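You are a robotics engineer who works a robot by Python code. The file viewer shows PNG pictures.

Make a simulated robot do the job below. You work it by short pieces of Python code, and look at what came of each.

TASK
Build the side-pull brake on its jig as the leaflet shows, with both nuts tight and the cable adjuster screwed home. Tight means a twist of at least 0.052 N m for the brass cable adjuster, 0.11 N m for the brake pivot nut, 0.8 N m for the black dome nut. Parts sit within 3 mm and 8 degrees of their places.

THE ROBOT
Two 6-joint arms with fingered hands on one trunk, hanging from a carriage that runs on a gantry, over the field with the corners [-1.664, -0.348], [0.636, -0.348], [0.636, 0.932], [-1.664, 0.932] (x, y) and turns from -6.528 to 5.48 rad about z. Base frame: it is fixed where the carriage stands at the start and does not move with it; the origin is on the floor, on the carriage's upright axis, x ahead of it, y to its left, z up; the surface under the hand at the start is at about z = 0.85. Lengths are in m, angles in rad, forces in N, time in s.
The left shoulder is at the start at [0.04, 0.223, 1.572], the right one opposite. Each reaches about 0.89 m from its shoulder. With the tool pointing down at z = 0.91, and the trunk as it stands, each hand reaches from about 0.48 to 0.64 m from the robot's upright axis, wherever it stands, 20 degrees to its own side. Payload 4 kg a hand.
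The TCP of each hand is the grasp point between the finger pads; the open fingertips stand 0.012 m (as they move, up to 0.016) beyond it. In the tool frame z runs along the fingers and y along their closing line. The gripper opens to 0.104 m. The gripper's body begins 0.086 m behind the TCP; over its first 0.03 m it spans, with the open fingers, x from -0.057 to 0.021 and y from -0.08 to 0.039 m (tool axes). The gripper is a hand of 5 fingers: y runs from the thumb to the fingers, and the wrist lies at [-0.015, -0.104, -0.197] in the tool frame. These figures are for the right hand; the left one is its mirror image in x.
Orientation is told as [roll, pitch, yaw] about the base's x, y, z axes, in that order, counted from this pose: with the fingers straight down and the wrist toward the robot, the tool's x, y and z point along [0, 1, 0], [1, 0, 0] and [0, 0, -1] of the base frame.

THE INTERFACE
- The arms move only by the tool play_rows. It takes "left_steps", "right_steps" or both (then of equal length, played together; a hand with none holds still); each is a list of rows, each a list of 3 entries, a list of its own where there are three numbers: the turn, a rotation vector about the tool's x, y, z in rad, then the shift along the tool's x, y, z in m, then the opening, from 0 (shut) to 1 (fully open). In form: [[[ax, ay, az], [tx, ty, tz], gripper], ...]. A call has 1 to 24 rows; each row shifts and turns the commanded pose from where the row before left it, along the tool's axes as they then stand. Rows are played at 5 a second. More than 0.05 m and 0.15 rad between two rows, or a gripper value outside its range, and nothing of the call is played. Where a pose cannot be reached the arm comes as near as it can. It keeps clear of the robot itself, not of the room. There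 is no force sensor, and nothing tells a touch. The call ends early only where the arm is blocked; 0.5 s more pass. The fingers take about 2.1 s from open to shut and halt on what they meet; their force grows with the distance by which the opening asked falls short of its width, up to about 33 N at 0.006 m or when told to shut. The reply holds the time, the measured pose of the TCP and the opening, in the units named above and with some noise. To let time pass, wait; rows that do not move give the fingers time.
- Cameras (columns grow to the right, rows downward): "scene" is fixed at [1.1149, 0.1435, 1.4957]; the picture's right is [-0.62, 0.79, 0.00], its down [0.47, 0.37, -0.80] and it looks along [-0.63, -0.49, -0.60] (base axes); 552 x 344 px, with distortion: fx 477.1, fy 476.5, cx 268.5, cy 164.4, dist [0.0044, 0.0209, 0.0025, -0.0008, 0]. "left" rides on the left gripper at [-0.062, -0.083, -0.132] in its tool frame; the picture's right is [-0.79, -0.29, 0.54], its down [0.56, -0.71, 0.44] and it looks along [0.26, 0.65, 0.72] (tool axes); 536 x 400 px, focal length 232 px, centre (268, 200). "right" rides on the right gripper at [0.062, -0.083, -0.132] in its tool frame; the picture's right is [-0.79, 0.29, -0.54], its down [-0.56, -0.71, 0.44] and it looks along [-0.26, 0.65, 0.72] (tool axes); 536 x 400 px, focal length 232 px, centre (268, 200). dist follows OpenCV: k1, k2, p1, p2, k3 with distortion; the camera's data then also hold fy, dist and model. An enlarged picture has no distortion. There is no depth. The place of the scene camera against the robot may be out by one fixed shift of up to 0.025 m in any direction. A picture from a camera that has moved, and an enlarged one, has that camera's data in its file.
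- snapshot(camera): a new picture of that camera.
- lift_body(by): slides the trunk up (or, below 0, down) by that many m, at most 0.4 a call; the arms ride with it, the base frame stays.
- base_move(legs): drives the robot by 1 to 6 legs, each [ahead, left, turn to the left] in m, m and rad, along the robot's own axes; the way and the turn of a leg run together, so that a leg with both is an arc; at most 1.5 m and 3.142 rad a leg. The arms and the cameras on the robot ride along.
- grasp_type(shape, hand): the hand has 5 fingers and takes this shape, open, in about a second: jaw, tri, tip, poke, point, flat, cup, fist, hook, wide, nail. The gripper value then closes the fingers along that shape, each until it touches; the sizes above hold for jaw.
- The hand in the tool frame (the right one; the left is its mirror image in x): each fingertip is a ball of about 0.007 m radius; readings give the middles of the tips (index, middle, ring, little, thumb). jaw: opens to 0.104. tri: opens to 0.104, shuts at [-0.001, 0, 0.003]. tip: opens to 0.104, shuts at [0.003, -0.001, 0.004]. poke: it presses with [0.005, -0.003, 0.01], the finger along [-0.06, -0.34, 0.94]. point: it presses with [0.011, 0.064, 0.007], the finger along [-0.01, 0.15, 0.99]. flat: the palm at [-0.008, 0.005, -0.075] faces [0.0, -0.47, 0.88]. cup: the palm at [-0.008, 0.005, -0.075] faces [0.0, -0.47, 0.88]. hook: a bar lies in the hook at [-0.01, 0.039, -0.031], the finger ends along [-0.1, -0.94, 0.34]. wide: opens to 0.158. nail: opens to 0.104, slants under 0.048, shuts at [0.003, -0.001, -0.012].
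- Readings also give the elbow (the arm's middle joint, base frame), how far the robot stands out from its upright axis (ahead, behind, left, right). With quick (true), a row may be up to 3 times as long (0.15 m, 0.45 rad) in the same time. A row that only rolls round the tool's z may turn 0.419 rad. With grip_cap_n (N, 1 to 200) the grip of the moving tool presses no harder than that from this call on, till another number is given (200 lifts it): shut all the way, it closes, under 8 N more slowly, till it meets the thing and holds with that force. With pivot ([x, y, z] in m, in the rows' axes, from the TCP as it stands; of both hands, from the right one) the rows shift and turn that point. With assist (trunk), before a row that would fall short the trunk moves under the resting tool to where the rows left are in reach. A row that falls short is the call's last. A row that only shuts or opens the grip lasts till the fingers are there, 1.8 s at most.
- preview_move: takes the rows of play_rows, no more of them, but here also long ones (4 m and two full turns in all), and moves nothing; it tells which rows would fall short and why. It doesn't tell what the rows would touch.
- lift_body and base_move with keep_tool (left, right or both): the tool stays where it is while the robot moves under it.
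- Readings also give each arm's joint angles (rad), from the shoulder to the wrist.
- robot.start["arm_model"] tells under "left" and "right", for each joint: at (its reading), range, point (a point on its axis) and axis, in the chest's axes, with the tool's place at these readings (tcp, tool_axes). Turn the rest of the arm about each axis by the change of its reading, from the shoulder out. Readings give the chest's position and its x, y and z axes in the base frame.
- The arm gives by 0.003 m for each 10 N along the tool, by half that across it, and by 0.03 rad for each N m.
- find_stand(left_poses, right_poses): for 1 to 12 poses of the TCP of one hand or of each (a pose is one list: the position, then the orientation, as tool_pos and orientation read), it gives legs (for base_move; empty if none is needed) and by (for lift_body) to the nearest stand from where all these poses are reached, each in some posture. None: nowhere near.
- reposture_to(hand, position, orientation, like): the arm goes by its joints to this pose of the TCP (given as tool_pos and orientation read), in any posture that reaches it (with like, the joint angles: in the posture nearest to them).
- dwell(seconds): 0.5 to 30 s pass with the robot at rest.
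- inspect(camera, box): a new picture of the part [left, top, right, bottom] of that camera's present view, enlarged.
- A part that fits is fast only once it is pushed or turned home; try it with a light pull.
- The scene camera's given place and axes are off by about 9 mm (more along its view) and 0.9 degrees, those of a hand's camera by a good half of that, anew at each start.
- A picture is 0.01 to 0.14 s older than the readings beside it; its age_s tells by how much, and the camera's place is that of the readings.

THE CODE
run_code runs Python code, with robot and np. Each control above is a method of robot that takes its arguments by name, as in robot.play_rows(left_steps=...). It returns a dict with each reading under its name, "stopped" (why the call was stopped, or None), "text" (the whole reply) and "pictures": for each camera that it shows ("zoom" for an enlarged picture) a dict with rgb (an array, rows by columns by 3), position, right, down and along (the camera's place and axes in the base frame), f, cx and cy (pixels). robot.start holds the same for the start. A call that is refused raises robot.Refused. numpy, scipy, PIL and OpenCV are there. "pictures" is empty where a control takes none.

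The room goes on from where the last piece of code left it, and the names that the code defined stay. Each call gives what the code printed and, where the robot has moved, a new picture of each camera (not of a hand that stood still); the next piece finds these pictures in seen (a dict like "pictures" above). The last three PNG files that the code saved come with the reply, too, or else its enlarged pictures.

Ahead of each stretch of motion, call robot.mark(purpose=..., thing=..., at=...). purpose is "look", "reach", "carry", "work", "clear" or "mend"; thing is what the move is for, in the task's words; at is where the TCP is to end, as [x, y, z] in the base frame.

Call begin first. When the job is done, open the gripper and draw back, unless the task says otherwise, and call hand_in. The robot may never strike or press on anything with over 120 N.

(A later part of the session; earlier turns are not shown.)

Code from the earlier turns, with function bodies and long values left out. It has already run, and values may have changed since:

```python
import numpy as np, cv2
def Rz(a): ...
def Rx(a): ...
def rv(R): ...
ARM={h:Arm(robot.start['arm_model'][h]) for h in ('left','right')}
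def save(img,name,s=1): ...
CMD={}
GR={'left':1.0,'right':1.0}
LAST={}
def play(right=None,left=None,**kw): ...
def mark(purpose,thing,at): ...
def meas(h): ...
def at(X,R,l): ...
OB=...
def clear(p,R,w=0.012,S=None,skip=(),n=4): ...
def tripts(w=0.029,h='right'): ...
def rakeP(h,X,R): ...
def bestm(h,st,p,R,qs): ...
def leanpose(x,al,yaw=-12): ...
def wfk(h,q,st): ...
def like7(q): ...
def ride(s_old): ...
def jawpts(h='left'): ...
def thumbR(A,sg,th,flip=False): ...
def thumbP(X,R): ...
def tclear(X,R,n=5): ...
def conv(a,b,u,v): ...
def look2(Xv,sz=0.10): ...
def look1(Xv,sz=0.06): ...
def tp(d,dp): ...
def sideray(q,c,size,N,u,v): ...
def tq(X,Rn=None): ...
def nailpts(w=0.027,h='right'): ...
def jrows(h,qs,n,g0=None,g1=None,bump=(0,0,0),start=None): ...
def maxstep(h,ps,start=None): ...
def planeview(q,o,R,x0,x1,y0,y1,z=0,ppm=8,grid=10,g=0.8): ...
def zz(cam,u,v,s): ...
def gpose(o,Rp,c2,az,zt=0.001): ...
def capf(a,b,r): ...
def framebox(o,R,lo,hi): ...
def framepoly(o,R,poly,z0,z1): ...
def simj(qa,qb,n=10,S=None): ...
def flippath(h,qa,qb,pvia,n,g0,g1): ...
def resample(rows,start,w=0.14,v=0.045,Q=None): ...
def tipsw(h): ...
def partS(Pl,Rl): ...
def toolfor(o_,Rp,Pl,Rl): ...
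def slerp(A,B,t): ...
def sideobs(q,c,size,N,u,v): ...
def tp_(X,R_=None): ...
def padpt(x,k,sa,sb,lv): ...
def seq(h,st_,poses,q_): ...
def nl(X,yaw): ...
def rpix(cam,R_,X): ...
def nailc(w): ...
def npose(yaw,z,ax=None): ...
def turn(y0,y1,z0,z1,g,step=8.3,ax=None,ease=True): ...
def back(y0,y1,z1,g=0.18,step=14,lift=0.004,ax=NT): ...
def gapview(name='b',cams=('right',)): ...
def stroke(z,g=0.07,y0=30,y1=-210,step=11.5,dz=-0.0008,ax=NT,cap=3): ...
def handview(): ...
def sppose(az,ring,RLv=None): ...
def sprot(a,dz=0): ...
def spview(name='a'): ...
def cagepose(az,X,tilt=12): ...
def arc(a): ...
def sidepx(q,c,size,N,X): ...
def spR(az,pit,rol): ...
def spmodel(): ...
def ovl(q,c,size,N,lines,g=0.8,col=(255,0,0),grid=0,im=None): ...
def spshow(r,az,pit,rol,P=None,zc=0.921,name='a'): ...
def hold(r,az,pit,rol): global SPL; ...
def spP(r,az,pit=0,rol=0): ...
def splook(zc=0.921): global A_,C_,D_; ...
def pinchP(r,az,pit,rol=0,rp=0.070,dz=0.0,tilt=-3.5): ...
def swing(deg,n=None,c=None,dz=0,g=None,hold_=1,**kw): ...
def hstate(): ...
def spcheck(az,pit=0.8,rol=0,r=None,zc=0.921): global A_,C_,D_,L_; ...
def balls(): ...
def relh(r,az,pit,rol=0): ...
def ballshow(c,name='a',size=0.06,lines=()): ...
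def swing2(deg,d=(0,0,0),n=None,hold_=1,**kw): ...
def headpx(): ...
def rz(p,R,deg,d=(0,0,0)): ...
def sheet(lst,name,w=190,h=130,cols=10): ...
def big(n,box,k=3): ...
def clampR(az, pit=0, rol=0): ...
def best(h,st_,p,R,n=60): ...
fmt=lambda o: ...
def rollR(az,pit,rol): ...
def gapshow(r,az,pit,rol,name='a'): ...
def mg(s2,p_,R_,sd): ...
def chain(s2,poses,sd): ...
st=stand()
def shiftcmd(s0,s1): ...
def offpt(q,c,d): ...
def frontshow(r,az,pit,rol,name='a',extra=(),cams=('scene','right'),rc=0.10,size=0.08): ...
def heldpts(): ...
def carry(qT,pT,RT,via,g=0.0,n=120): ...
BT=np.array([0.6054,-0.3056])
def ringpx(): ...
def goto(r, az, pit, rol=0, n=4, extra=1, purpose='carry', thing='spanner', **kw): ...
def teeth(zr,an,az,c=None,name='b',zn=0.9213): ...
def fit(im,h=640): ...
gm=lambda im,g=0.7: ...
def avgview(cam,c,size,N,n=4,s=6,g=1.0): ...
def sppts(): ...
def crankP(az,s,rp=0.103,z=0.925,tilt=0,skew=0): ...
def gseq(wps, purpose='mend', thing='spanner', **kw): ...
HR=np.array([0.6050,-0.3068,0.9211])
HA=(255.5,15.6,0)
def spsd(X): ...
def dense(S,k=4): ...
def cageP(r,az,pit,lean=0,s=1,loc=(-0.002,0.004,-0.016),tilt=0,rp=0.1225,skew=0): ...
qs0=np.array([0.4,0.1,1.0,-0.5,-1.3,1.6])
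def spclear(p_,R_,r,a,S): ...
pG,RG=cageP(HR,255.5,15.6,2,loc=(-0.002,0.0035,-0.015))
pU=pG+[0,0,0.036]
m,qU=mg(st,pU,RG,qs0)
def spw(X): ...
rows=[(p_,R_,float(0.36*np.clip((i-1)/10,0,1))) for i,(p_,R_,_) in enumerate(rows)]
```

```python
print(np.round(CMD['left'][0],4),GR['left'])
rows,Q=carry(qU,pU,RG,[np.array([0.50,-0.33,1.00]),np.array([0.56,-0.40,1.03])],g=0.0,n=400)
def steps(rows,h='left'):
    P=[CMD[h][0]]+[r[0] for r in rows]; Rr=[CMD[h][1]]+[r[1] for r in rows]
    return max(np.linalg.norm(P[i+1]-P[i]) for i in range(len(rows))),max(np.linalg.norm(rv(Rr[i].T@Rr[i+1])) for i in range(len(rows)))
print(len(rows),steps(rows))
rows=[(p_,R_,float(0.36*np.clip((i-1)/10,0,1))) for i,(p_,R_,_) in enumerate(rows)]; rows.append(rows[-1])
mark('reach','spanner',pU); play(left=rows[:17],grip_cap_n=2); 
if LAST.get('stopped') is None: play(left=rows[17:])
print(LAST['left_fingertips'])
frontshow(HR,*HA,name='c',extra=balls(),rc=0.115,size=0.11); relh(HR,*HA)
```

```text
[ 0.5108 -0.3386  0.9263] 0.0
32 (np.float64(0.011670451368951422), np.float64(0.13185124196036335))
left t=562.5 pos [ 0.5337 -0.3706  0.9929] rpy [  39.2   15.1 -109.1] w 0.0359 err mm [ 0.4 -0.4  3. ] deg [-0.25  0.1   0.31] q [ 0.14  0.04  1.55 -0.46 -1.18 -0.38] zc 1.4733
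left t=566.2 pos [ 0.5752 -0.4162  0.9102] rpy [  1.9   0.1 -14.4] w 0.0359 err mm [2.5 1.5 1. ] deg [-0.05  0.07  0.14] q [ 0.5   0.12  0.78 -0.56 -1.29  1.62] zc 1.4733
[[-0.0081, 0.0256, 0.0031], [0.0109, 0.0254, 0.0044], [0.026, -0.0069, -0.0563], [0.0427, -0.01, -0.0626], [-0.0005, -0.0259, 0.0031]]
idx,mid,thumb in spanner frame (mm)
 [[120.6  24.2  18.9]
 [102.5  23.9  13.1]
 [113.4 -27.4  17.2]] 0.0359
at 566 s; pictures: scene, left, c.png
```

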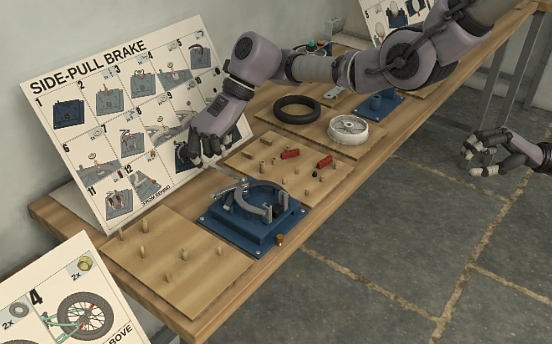

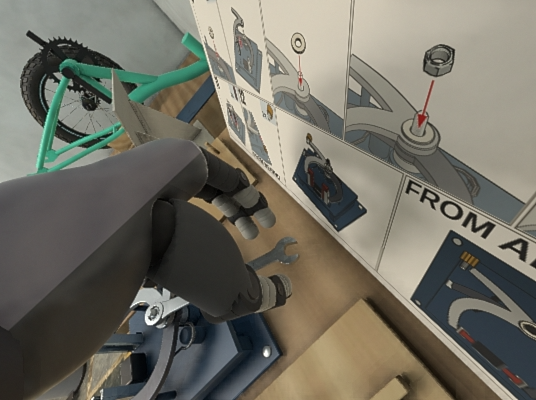

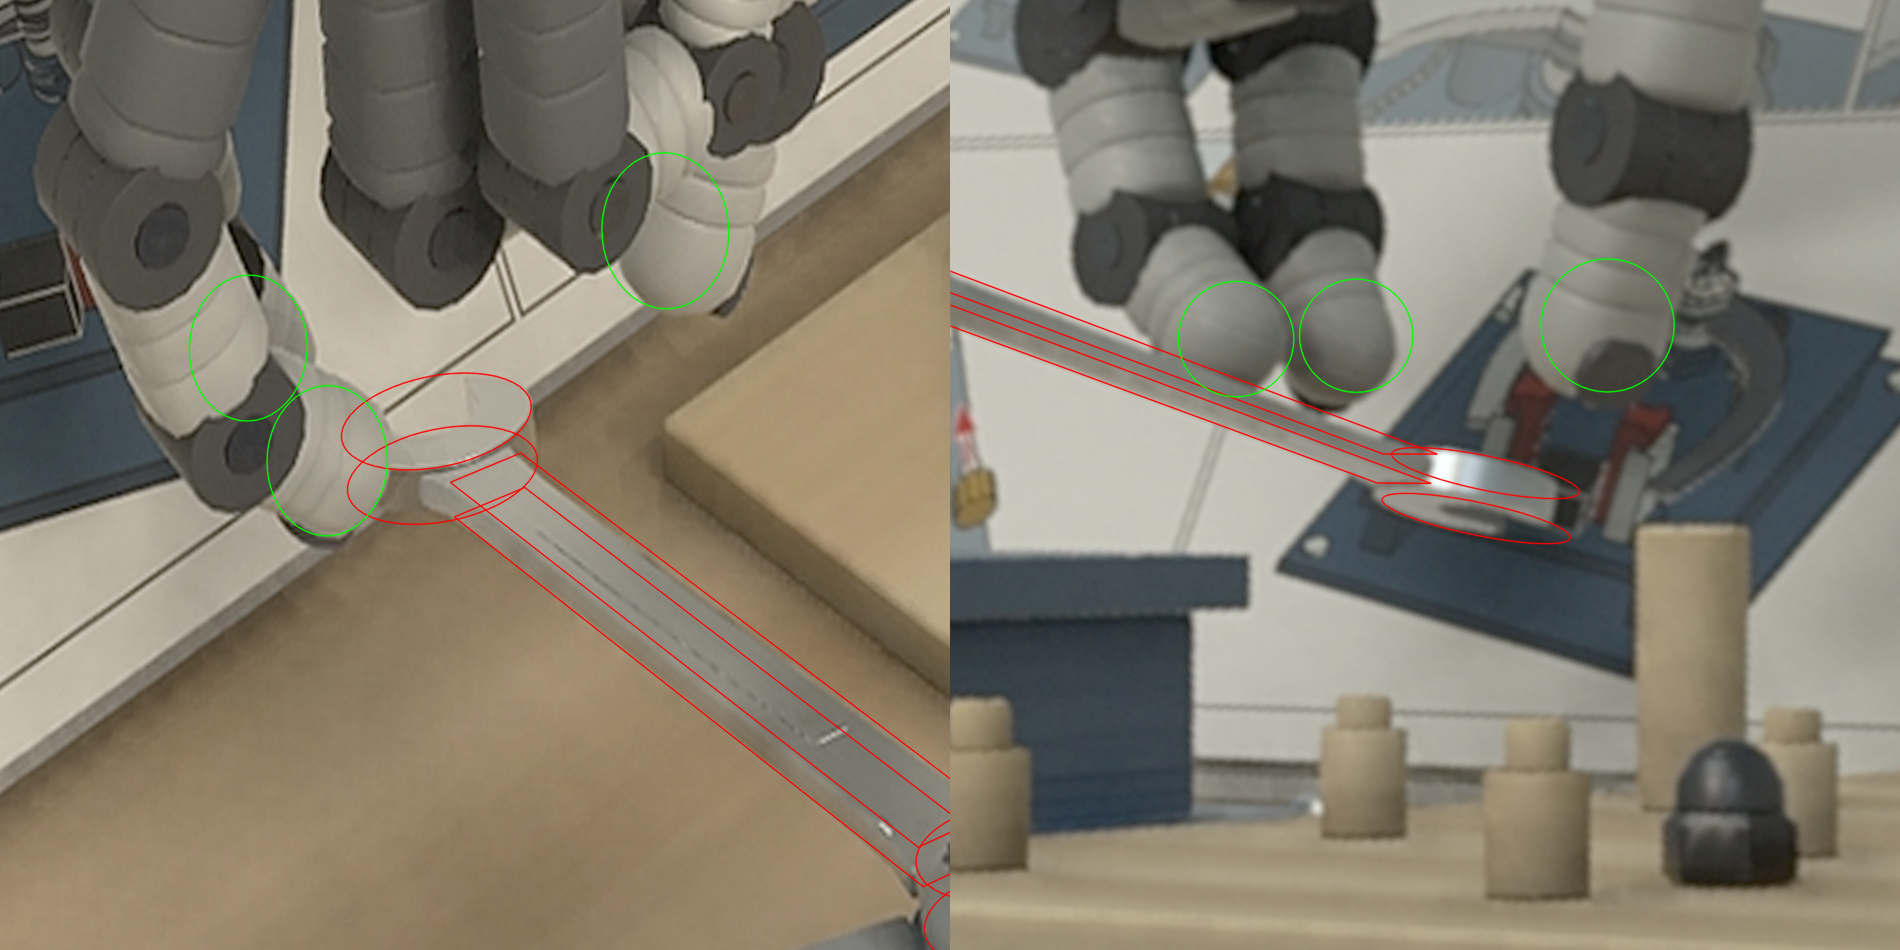

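```python
OFF=np.array([-0.0028,-0.0035,0.0])
pd=pG+OFF; p0=CMD['left'][0]
rows=[(p0+(pd-p0)*np.array([min(1,2*t),min(1,2*t),t]),RG,0.36) for t in (0.2,0.5,0.8,1,1)]
mark('reach','spanner',pd); play(left=rows)
frontshow(HR,*HA,name='c',extra=balls(),rc=0.115,size=0.09); relh(HR,*HA)
```

```text
left t=567.4 pos [ 0.5716 -0.4201  0.8753] rpy [  1.9  -0.  -14.5] w 0.0359 err mm [1.7 1.1 2.1] deg [-0.1  -0.01  0.04] q [ 0.58  0.11  0.51 -0.62 -1.13  1.73] zc 1.4733
idx,mid,thumb in spanner frame (mm)
 [[134.6  21.6 -13.4]
 [116.5  21.4 -19.2]
 [127.3 -29.9 -15.3]] 0.0359
at 567 s; pictures: scene, left, c.png
```

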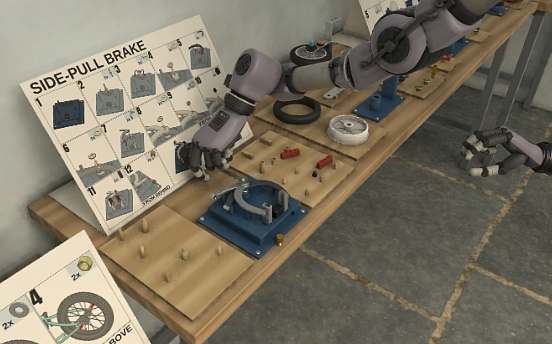

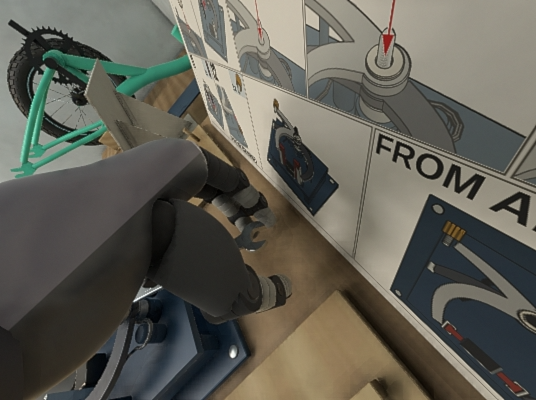

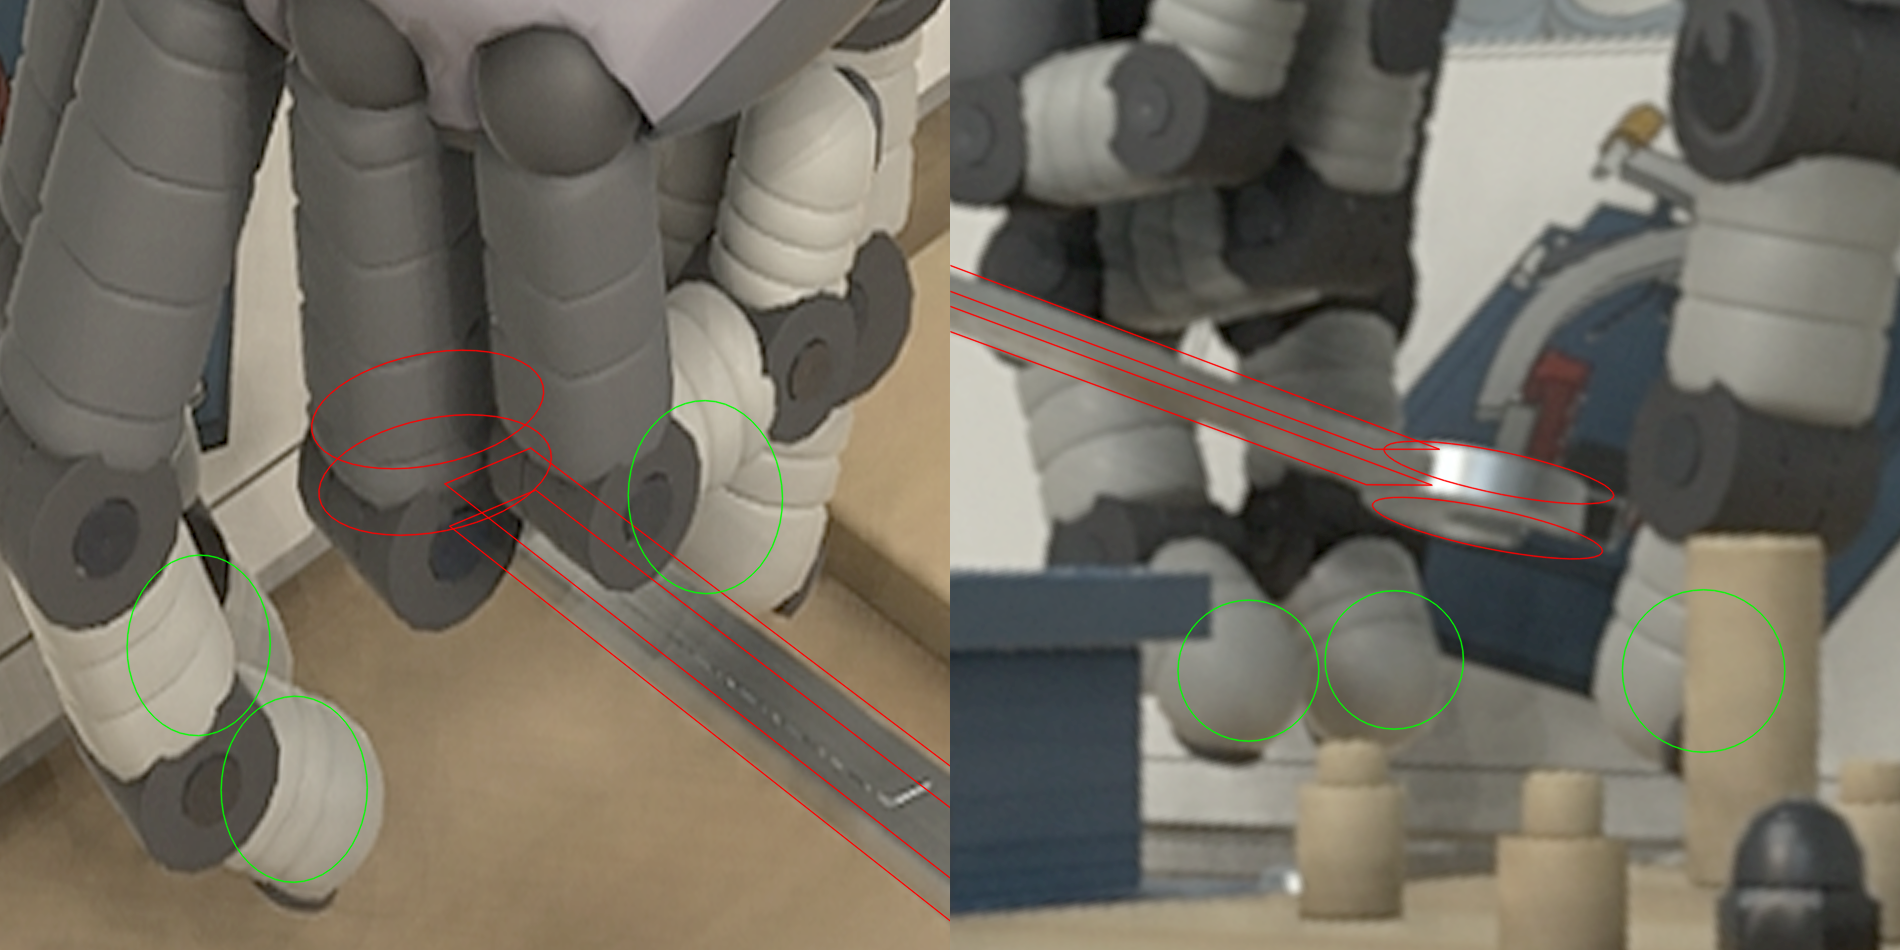

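```python
p,R=CMD['left']; mark('reach','spanner',p); play(left=[(p,R,0.10)],grip_cap_n=2)
print(LAST['left_fingertips'])
frontshow(HR,*HA,name='c',extra=balls(),rc=0.115,size=0.09); relh(HR,*HA)
save(gm(fit(robot.inspect(camera='left',box=[200,175,320,295])['pictures']['zoom']['rgb'],800),0.7),'b')
```

```text
left t=569.3 pos [ 0.5716 -0.4202  0.8753] rpy [  1.9  -0.  -14.5] w 0.0112 err mm [1.7 1.  2.1] deg [-0.11 -0.01  0.04] q [ 0.58  0.11  0.51 -0.62 -1.13  1.73] zc 1.4733
[[-0.0068, 0.0127, 0.0048], [0.0093, 0.0125, 0.0046], [0.026, -0.0069, -0.0563], [0.0427, -0.01, -0.0626], [-0.0003, -0.0126, 0.0026]]
idx,mid,thumb in spanner frame (mm)
 [[133.9   8.7 -15.3]
 [118.2   8.5 -19. ]
 [127.  -16.6 -14.8]] 0.0112
at 569 s; pictures: scene, left, c.png, b.png
```

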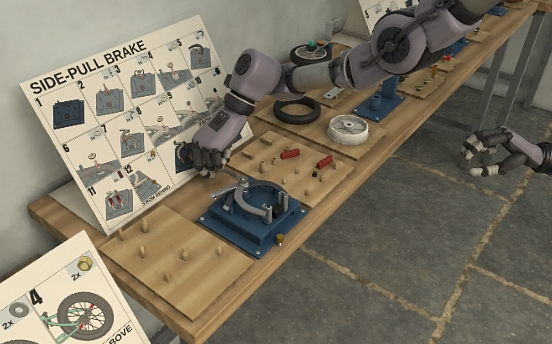

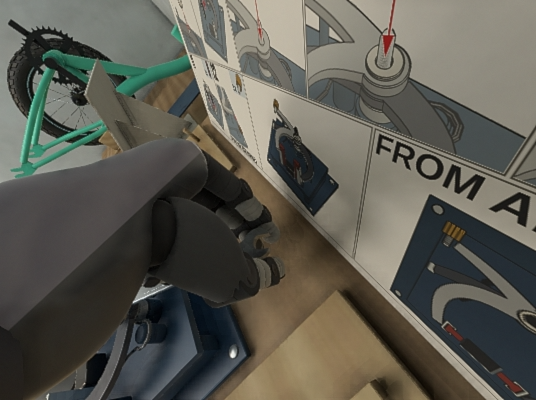

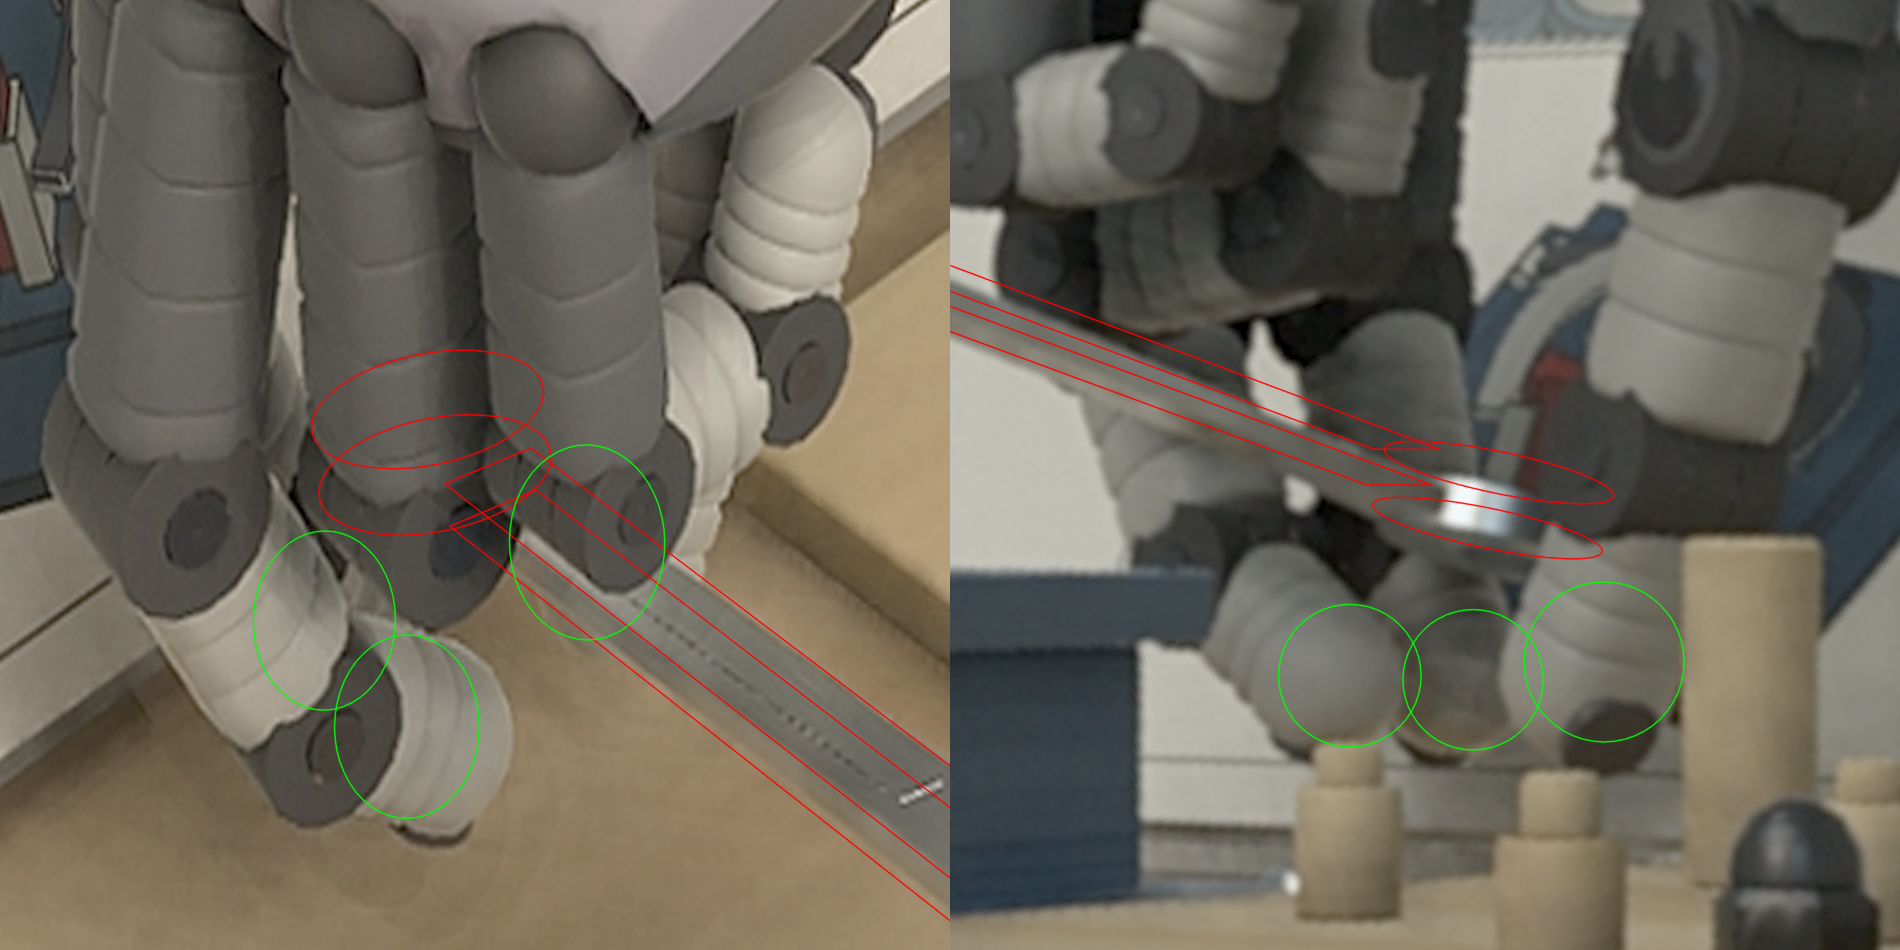

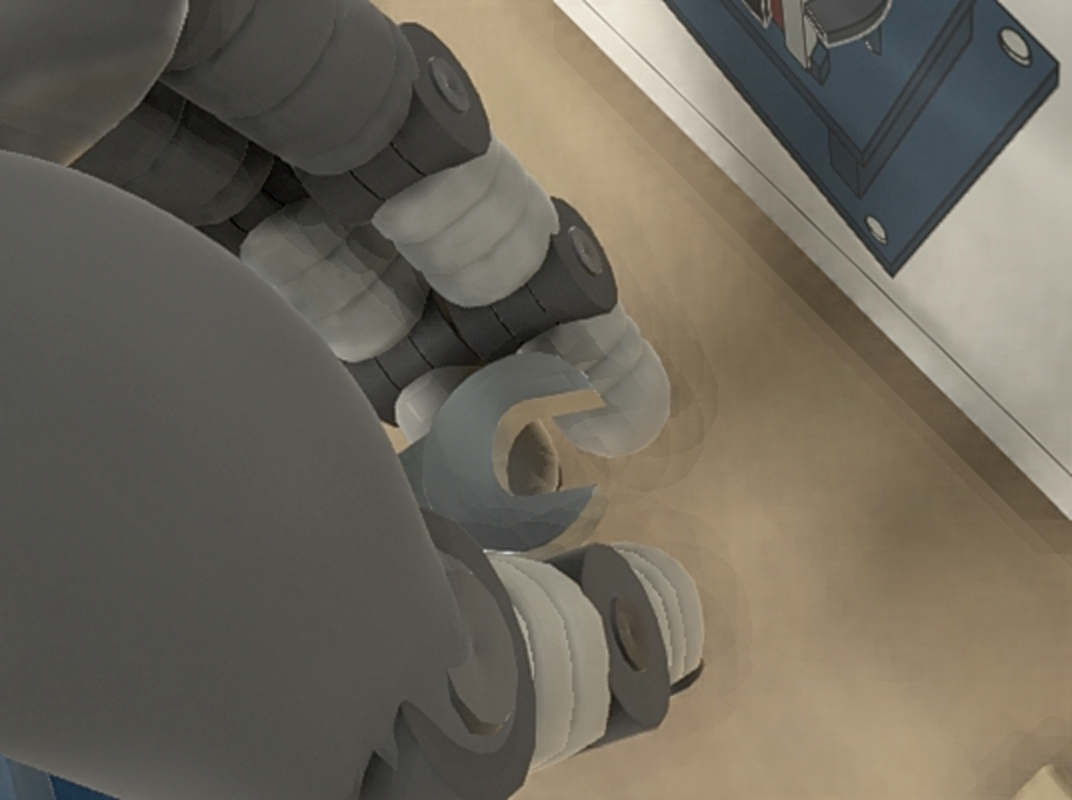

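```python
LOC=(-0.002,0.0035,-0.013); RC0=np.r_[BT,0.9203]
rows=[]
for t in (0.12,0.3,0.5,0.7,0.88,1,1):
    p_,R_=cageP(HR+(RC0-HR)*t,255.5-2*t,16.6-19.1*t,2*(1-t),loc=LOC); rows.append((p_+OFF+[0,0,-0.001*t],R_,0.10))
mark('work','brake pivot nut',rows[-1][0]); play(left=rows)
spcheck(253.5,-2.5,0,r=RC0,zc=0.921); frontshow(RC0,253.5,-2.5,0,name='c',extra=balls(),rc=0.115,size=0.09)
save(gm(fit(robot.inspect(camera='left',box=[200,175,320,295])['pictures']['zoom']['rgb'],800),0.7),'b')
```

```text
left t=571.1 pos [ 0.5642 -0.4252  0.9146] rpy [  0.1   0.  -16. ] w 0.0112 err mm [-0.9 -1.7  3. ] deg [ 0.14 -0.02  0.45] q [ 0.49  0.11  0.81 -0.57 -1.26  1.61] zc 1.4733
at 582 s; pictures: scene, left, a.png, c.png, b.png
```

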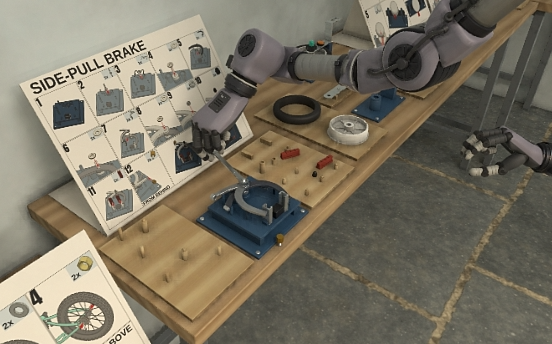

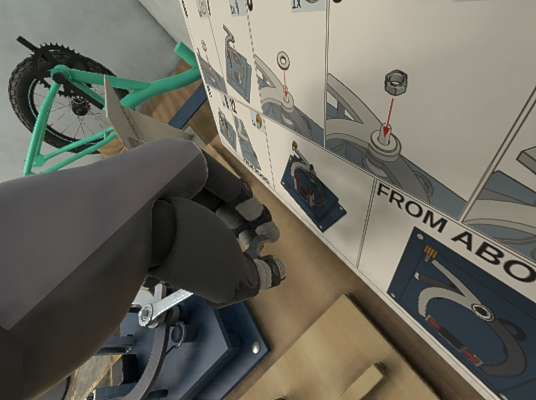

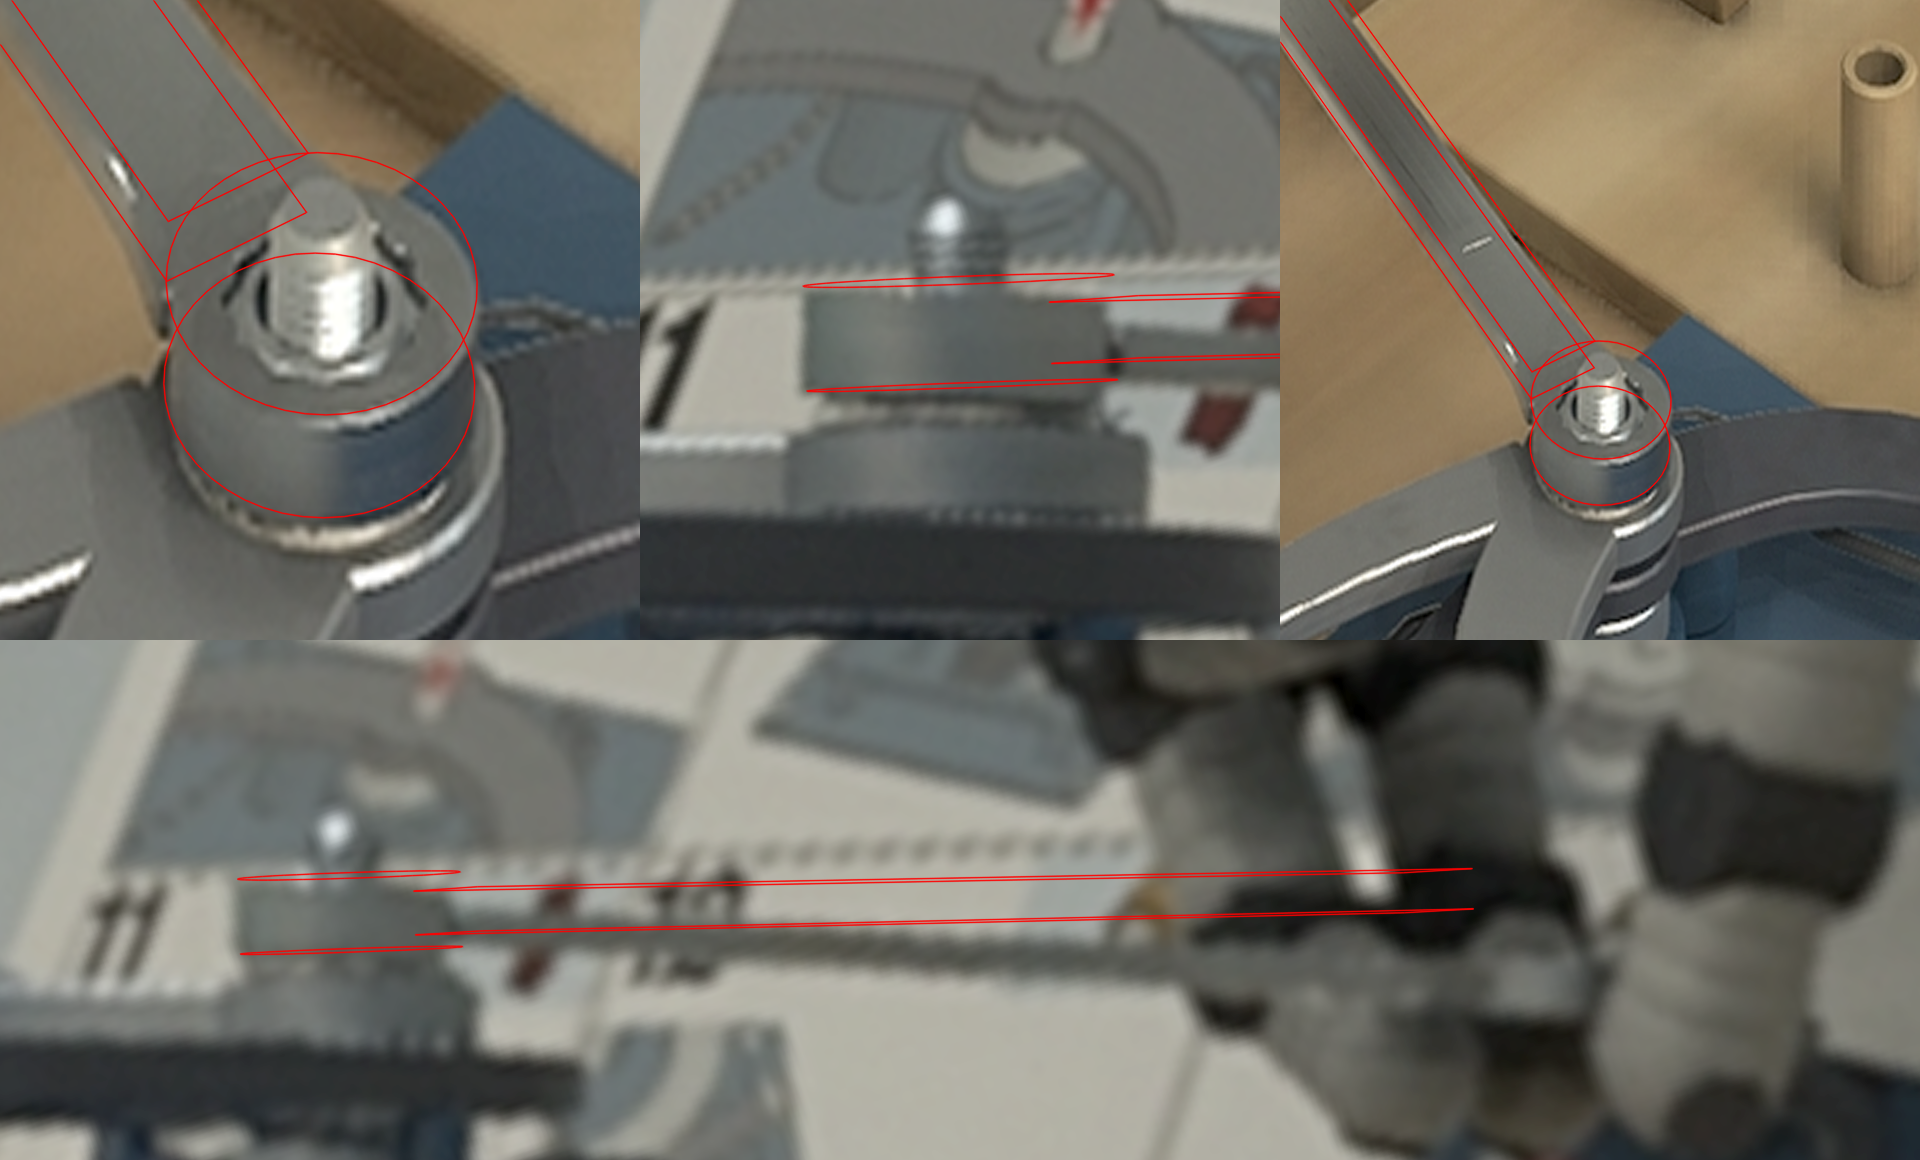

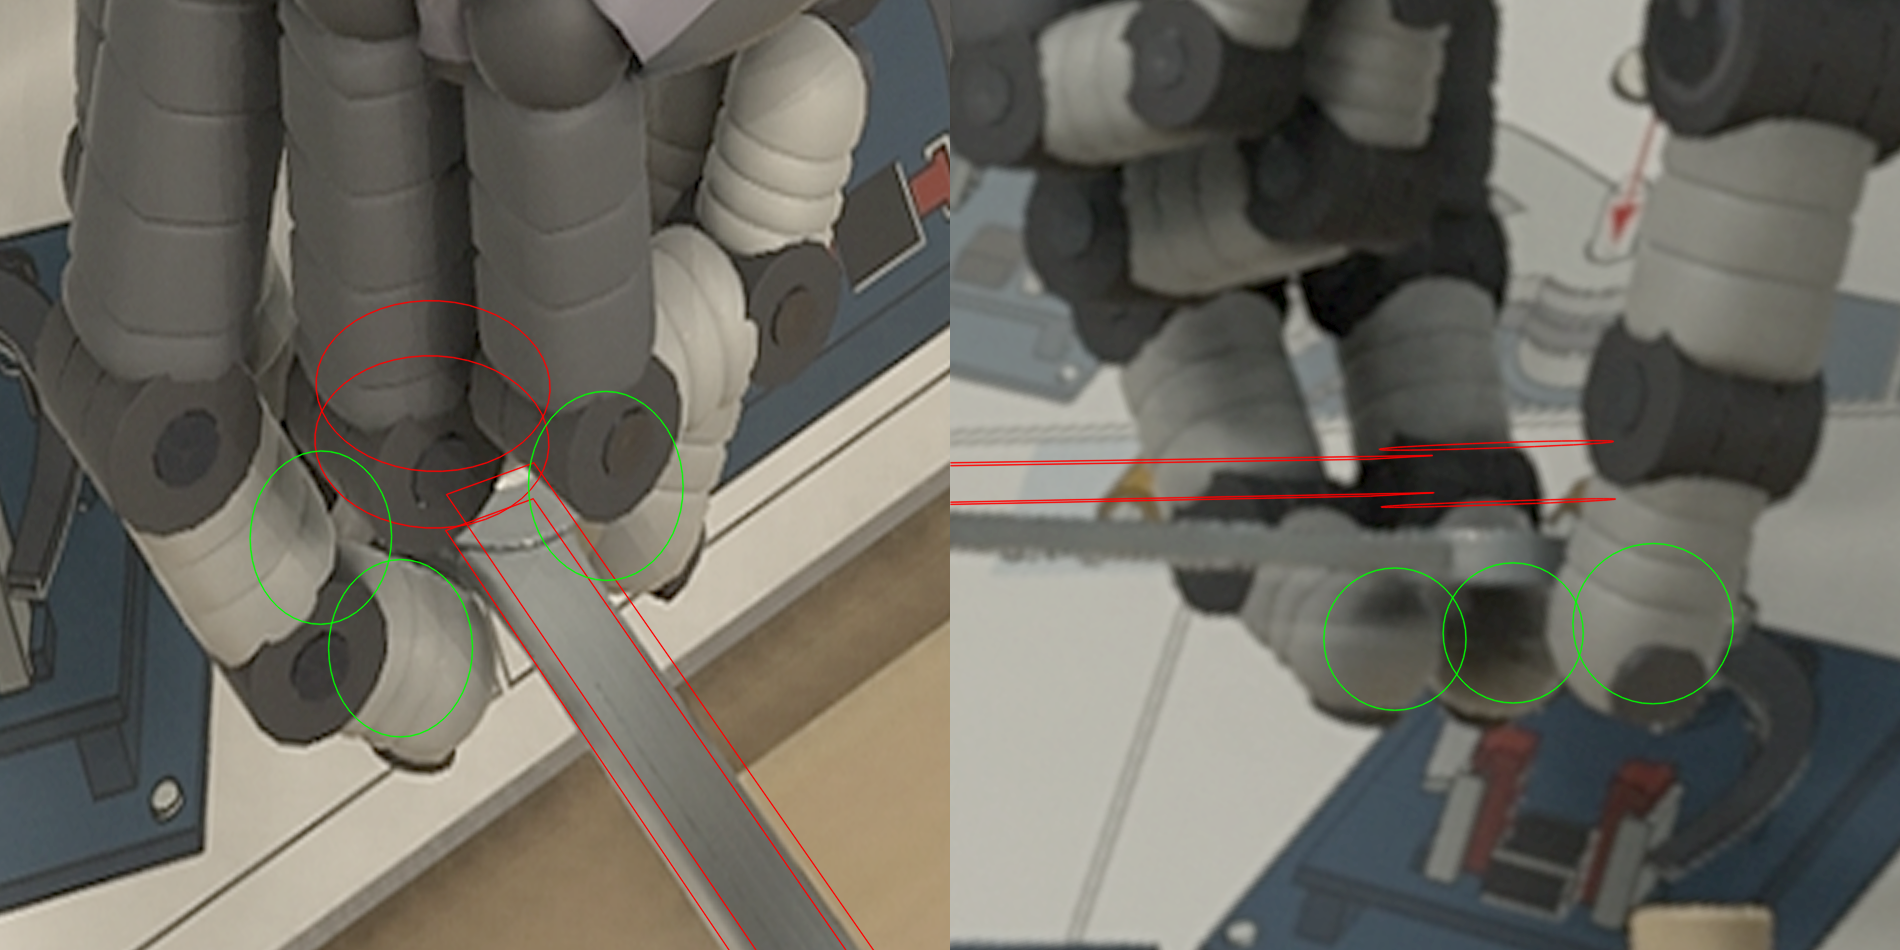

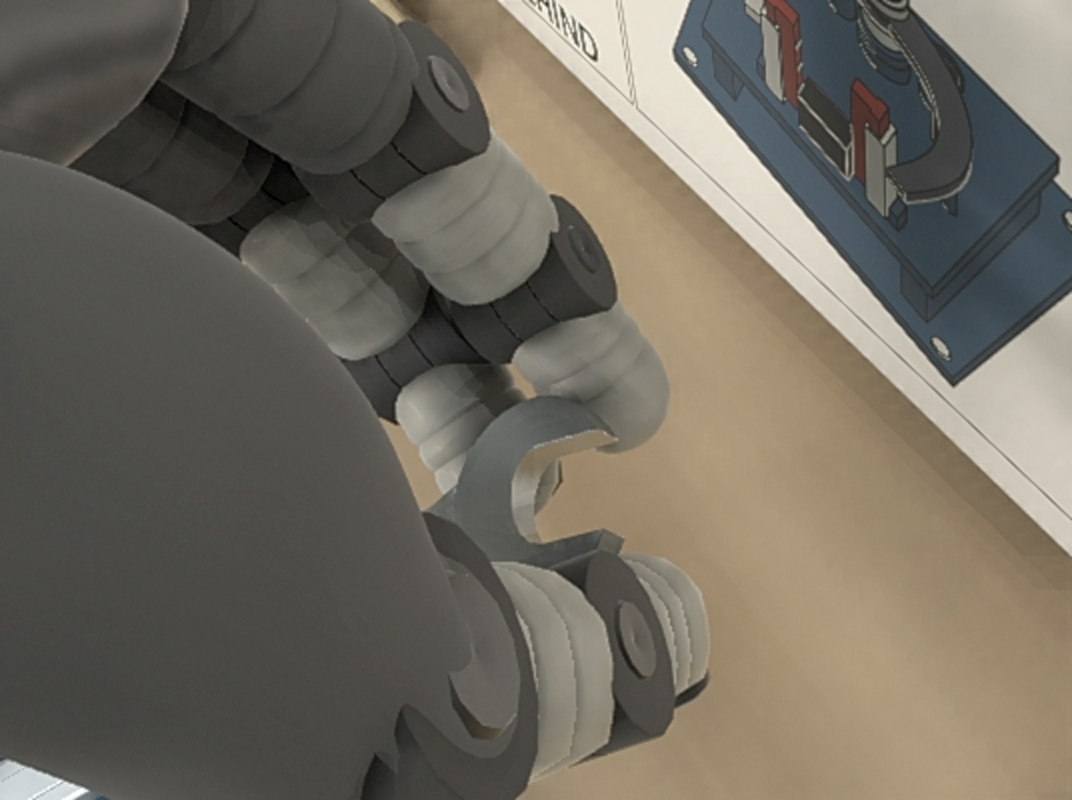

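```python
def fingerpic(): return robot.inspect(camera='left',box=[215,185,305,275])['pictures']['zoom']['rgb']
FP0=fingerpic(); print(FP0.shape, LAST['left_fingertips'])
CR=dict(az=253.5,z=CMD['left'][0][2],rad=0.1205,c=BT+OFF[:2],s=1)
def crankrow(az,z,rad,c,s=1,y0=0.0035):
    R_=spR(az,0,0)@(np.diag([-1,1,-1.]) if s>0 else np.diag([1,-1,-1.]))
    return np.r_[c,z]+spR(az,0,0)[:,0]*rad-R_[:,1]*y0,R_
print(crankrow(253.5,CR['z'],CR['rad'],CR['c'])[0].round(4),CMD['left'][0].round(4))
def crank(az,z=None,rad=None,c=None,step=6.0,thing='brake pivot nut',extra=0,**kw):
    a0=dict(CR); z=a0['z'] if z is None else z; rad=a0['rad'] if rad is None else rad; c=a0['c'] if c is None else np.array(c)
    n=max(1,int(np.ceil(abs(az-a0['az'])/step))); rows=[]
    for t in np.r_[np.arange(1,n+1)/n,[1]*extra]:
        rows.append((*crankrow(a0['az']+(az-a0['az'])*t,a0['z']+(z-a0['z'])*t,a0['rad']+(rad-a0['rad'])*t,a0['c']+(c-a0['c'])*t,a0['s'],a0.get('y0',0.0035)),GR['left']))
    mark('work',thing,rows[-1][0]); play(left=rows,**kw); CR.update(az=az,z=z,rad=rad,c=c)
    pm,Rm=meas('left'); e=(pm-CMD['left'][0])@spR(az,0,0)*1000
    print('   az',round(az,1),'err rad/tan/z',e.round(1),[LAST['left_fingertips'][i] for i in (0,1,4)])
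crank(195,z=0.921,rad=0.1195,c=BT+[-0.001,-0.002],step=5)
RC0=np.r_[BT,0.9193]
spcheck(195,-3.5,0,r=RC0,zc=0.921); FP1=fingerpic(); save(gm(np.hstack([fit(FP0,800),fit(FP1,800)]),0.7),'c')
```

```text
(400, 536, 3) [[-0.0063, 0.0131, 0.0037], [0.0093, 0.0125, 0.0046], [0.0261, -0.0077, -0.0547], [0.0427, -0.01, -0.0626], [0.0005, -0.0144, 0.0035]]
[ 0.565  -0.4236  0.9116] [ 0.5651 -0.4235  0.9116]
left t=588.5 pos [ 0.4891 -0.3343  0.9235] rpy [  0.1  -0.2 -74.7] w 0.011 err mm [1.  0.8 2.5] deg [-0.15 -0.14  0.32] q [-0.02  0.08  1.6  -0.25 -1.    0.57] zc 1.4733
   az 195 err rad/tan/z [-1.2 -0.5  2.5] [[-0.0063, 0.0131, 0.0037], [0.0093, 0.0125, 0.0046], [0.0005, -0.0144, 0.0035]]
at 589 s; pictures: scene, left, a.png, b.png
```

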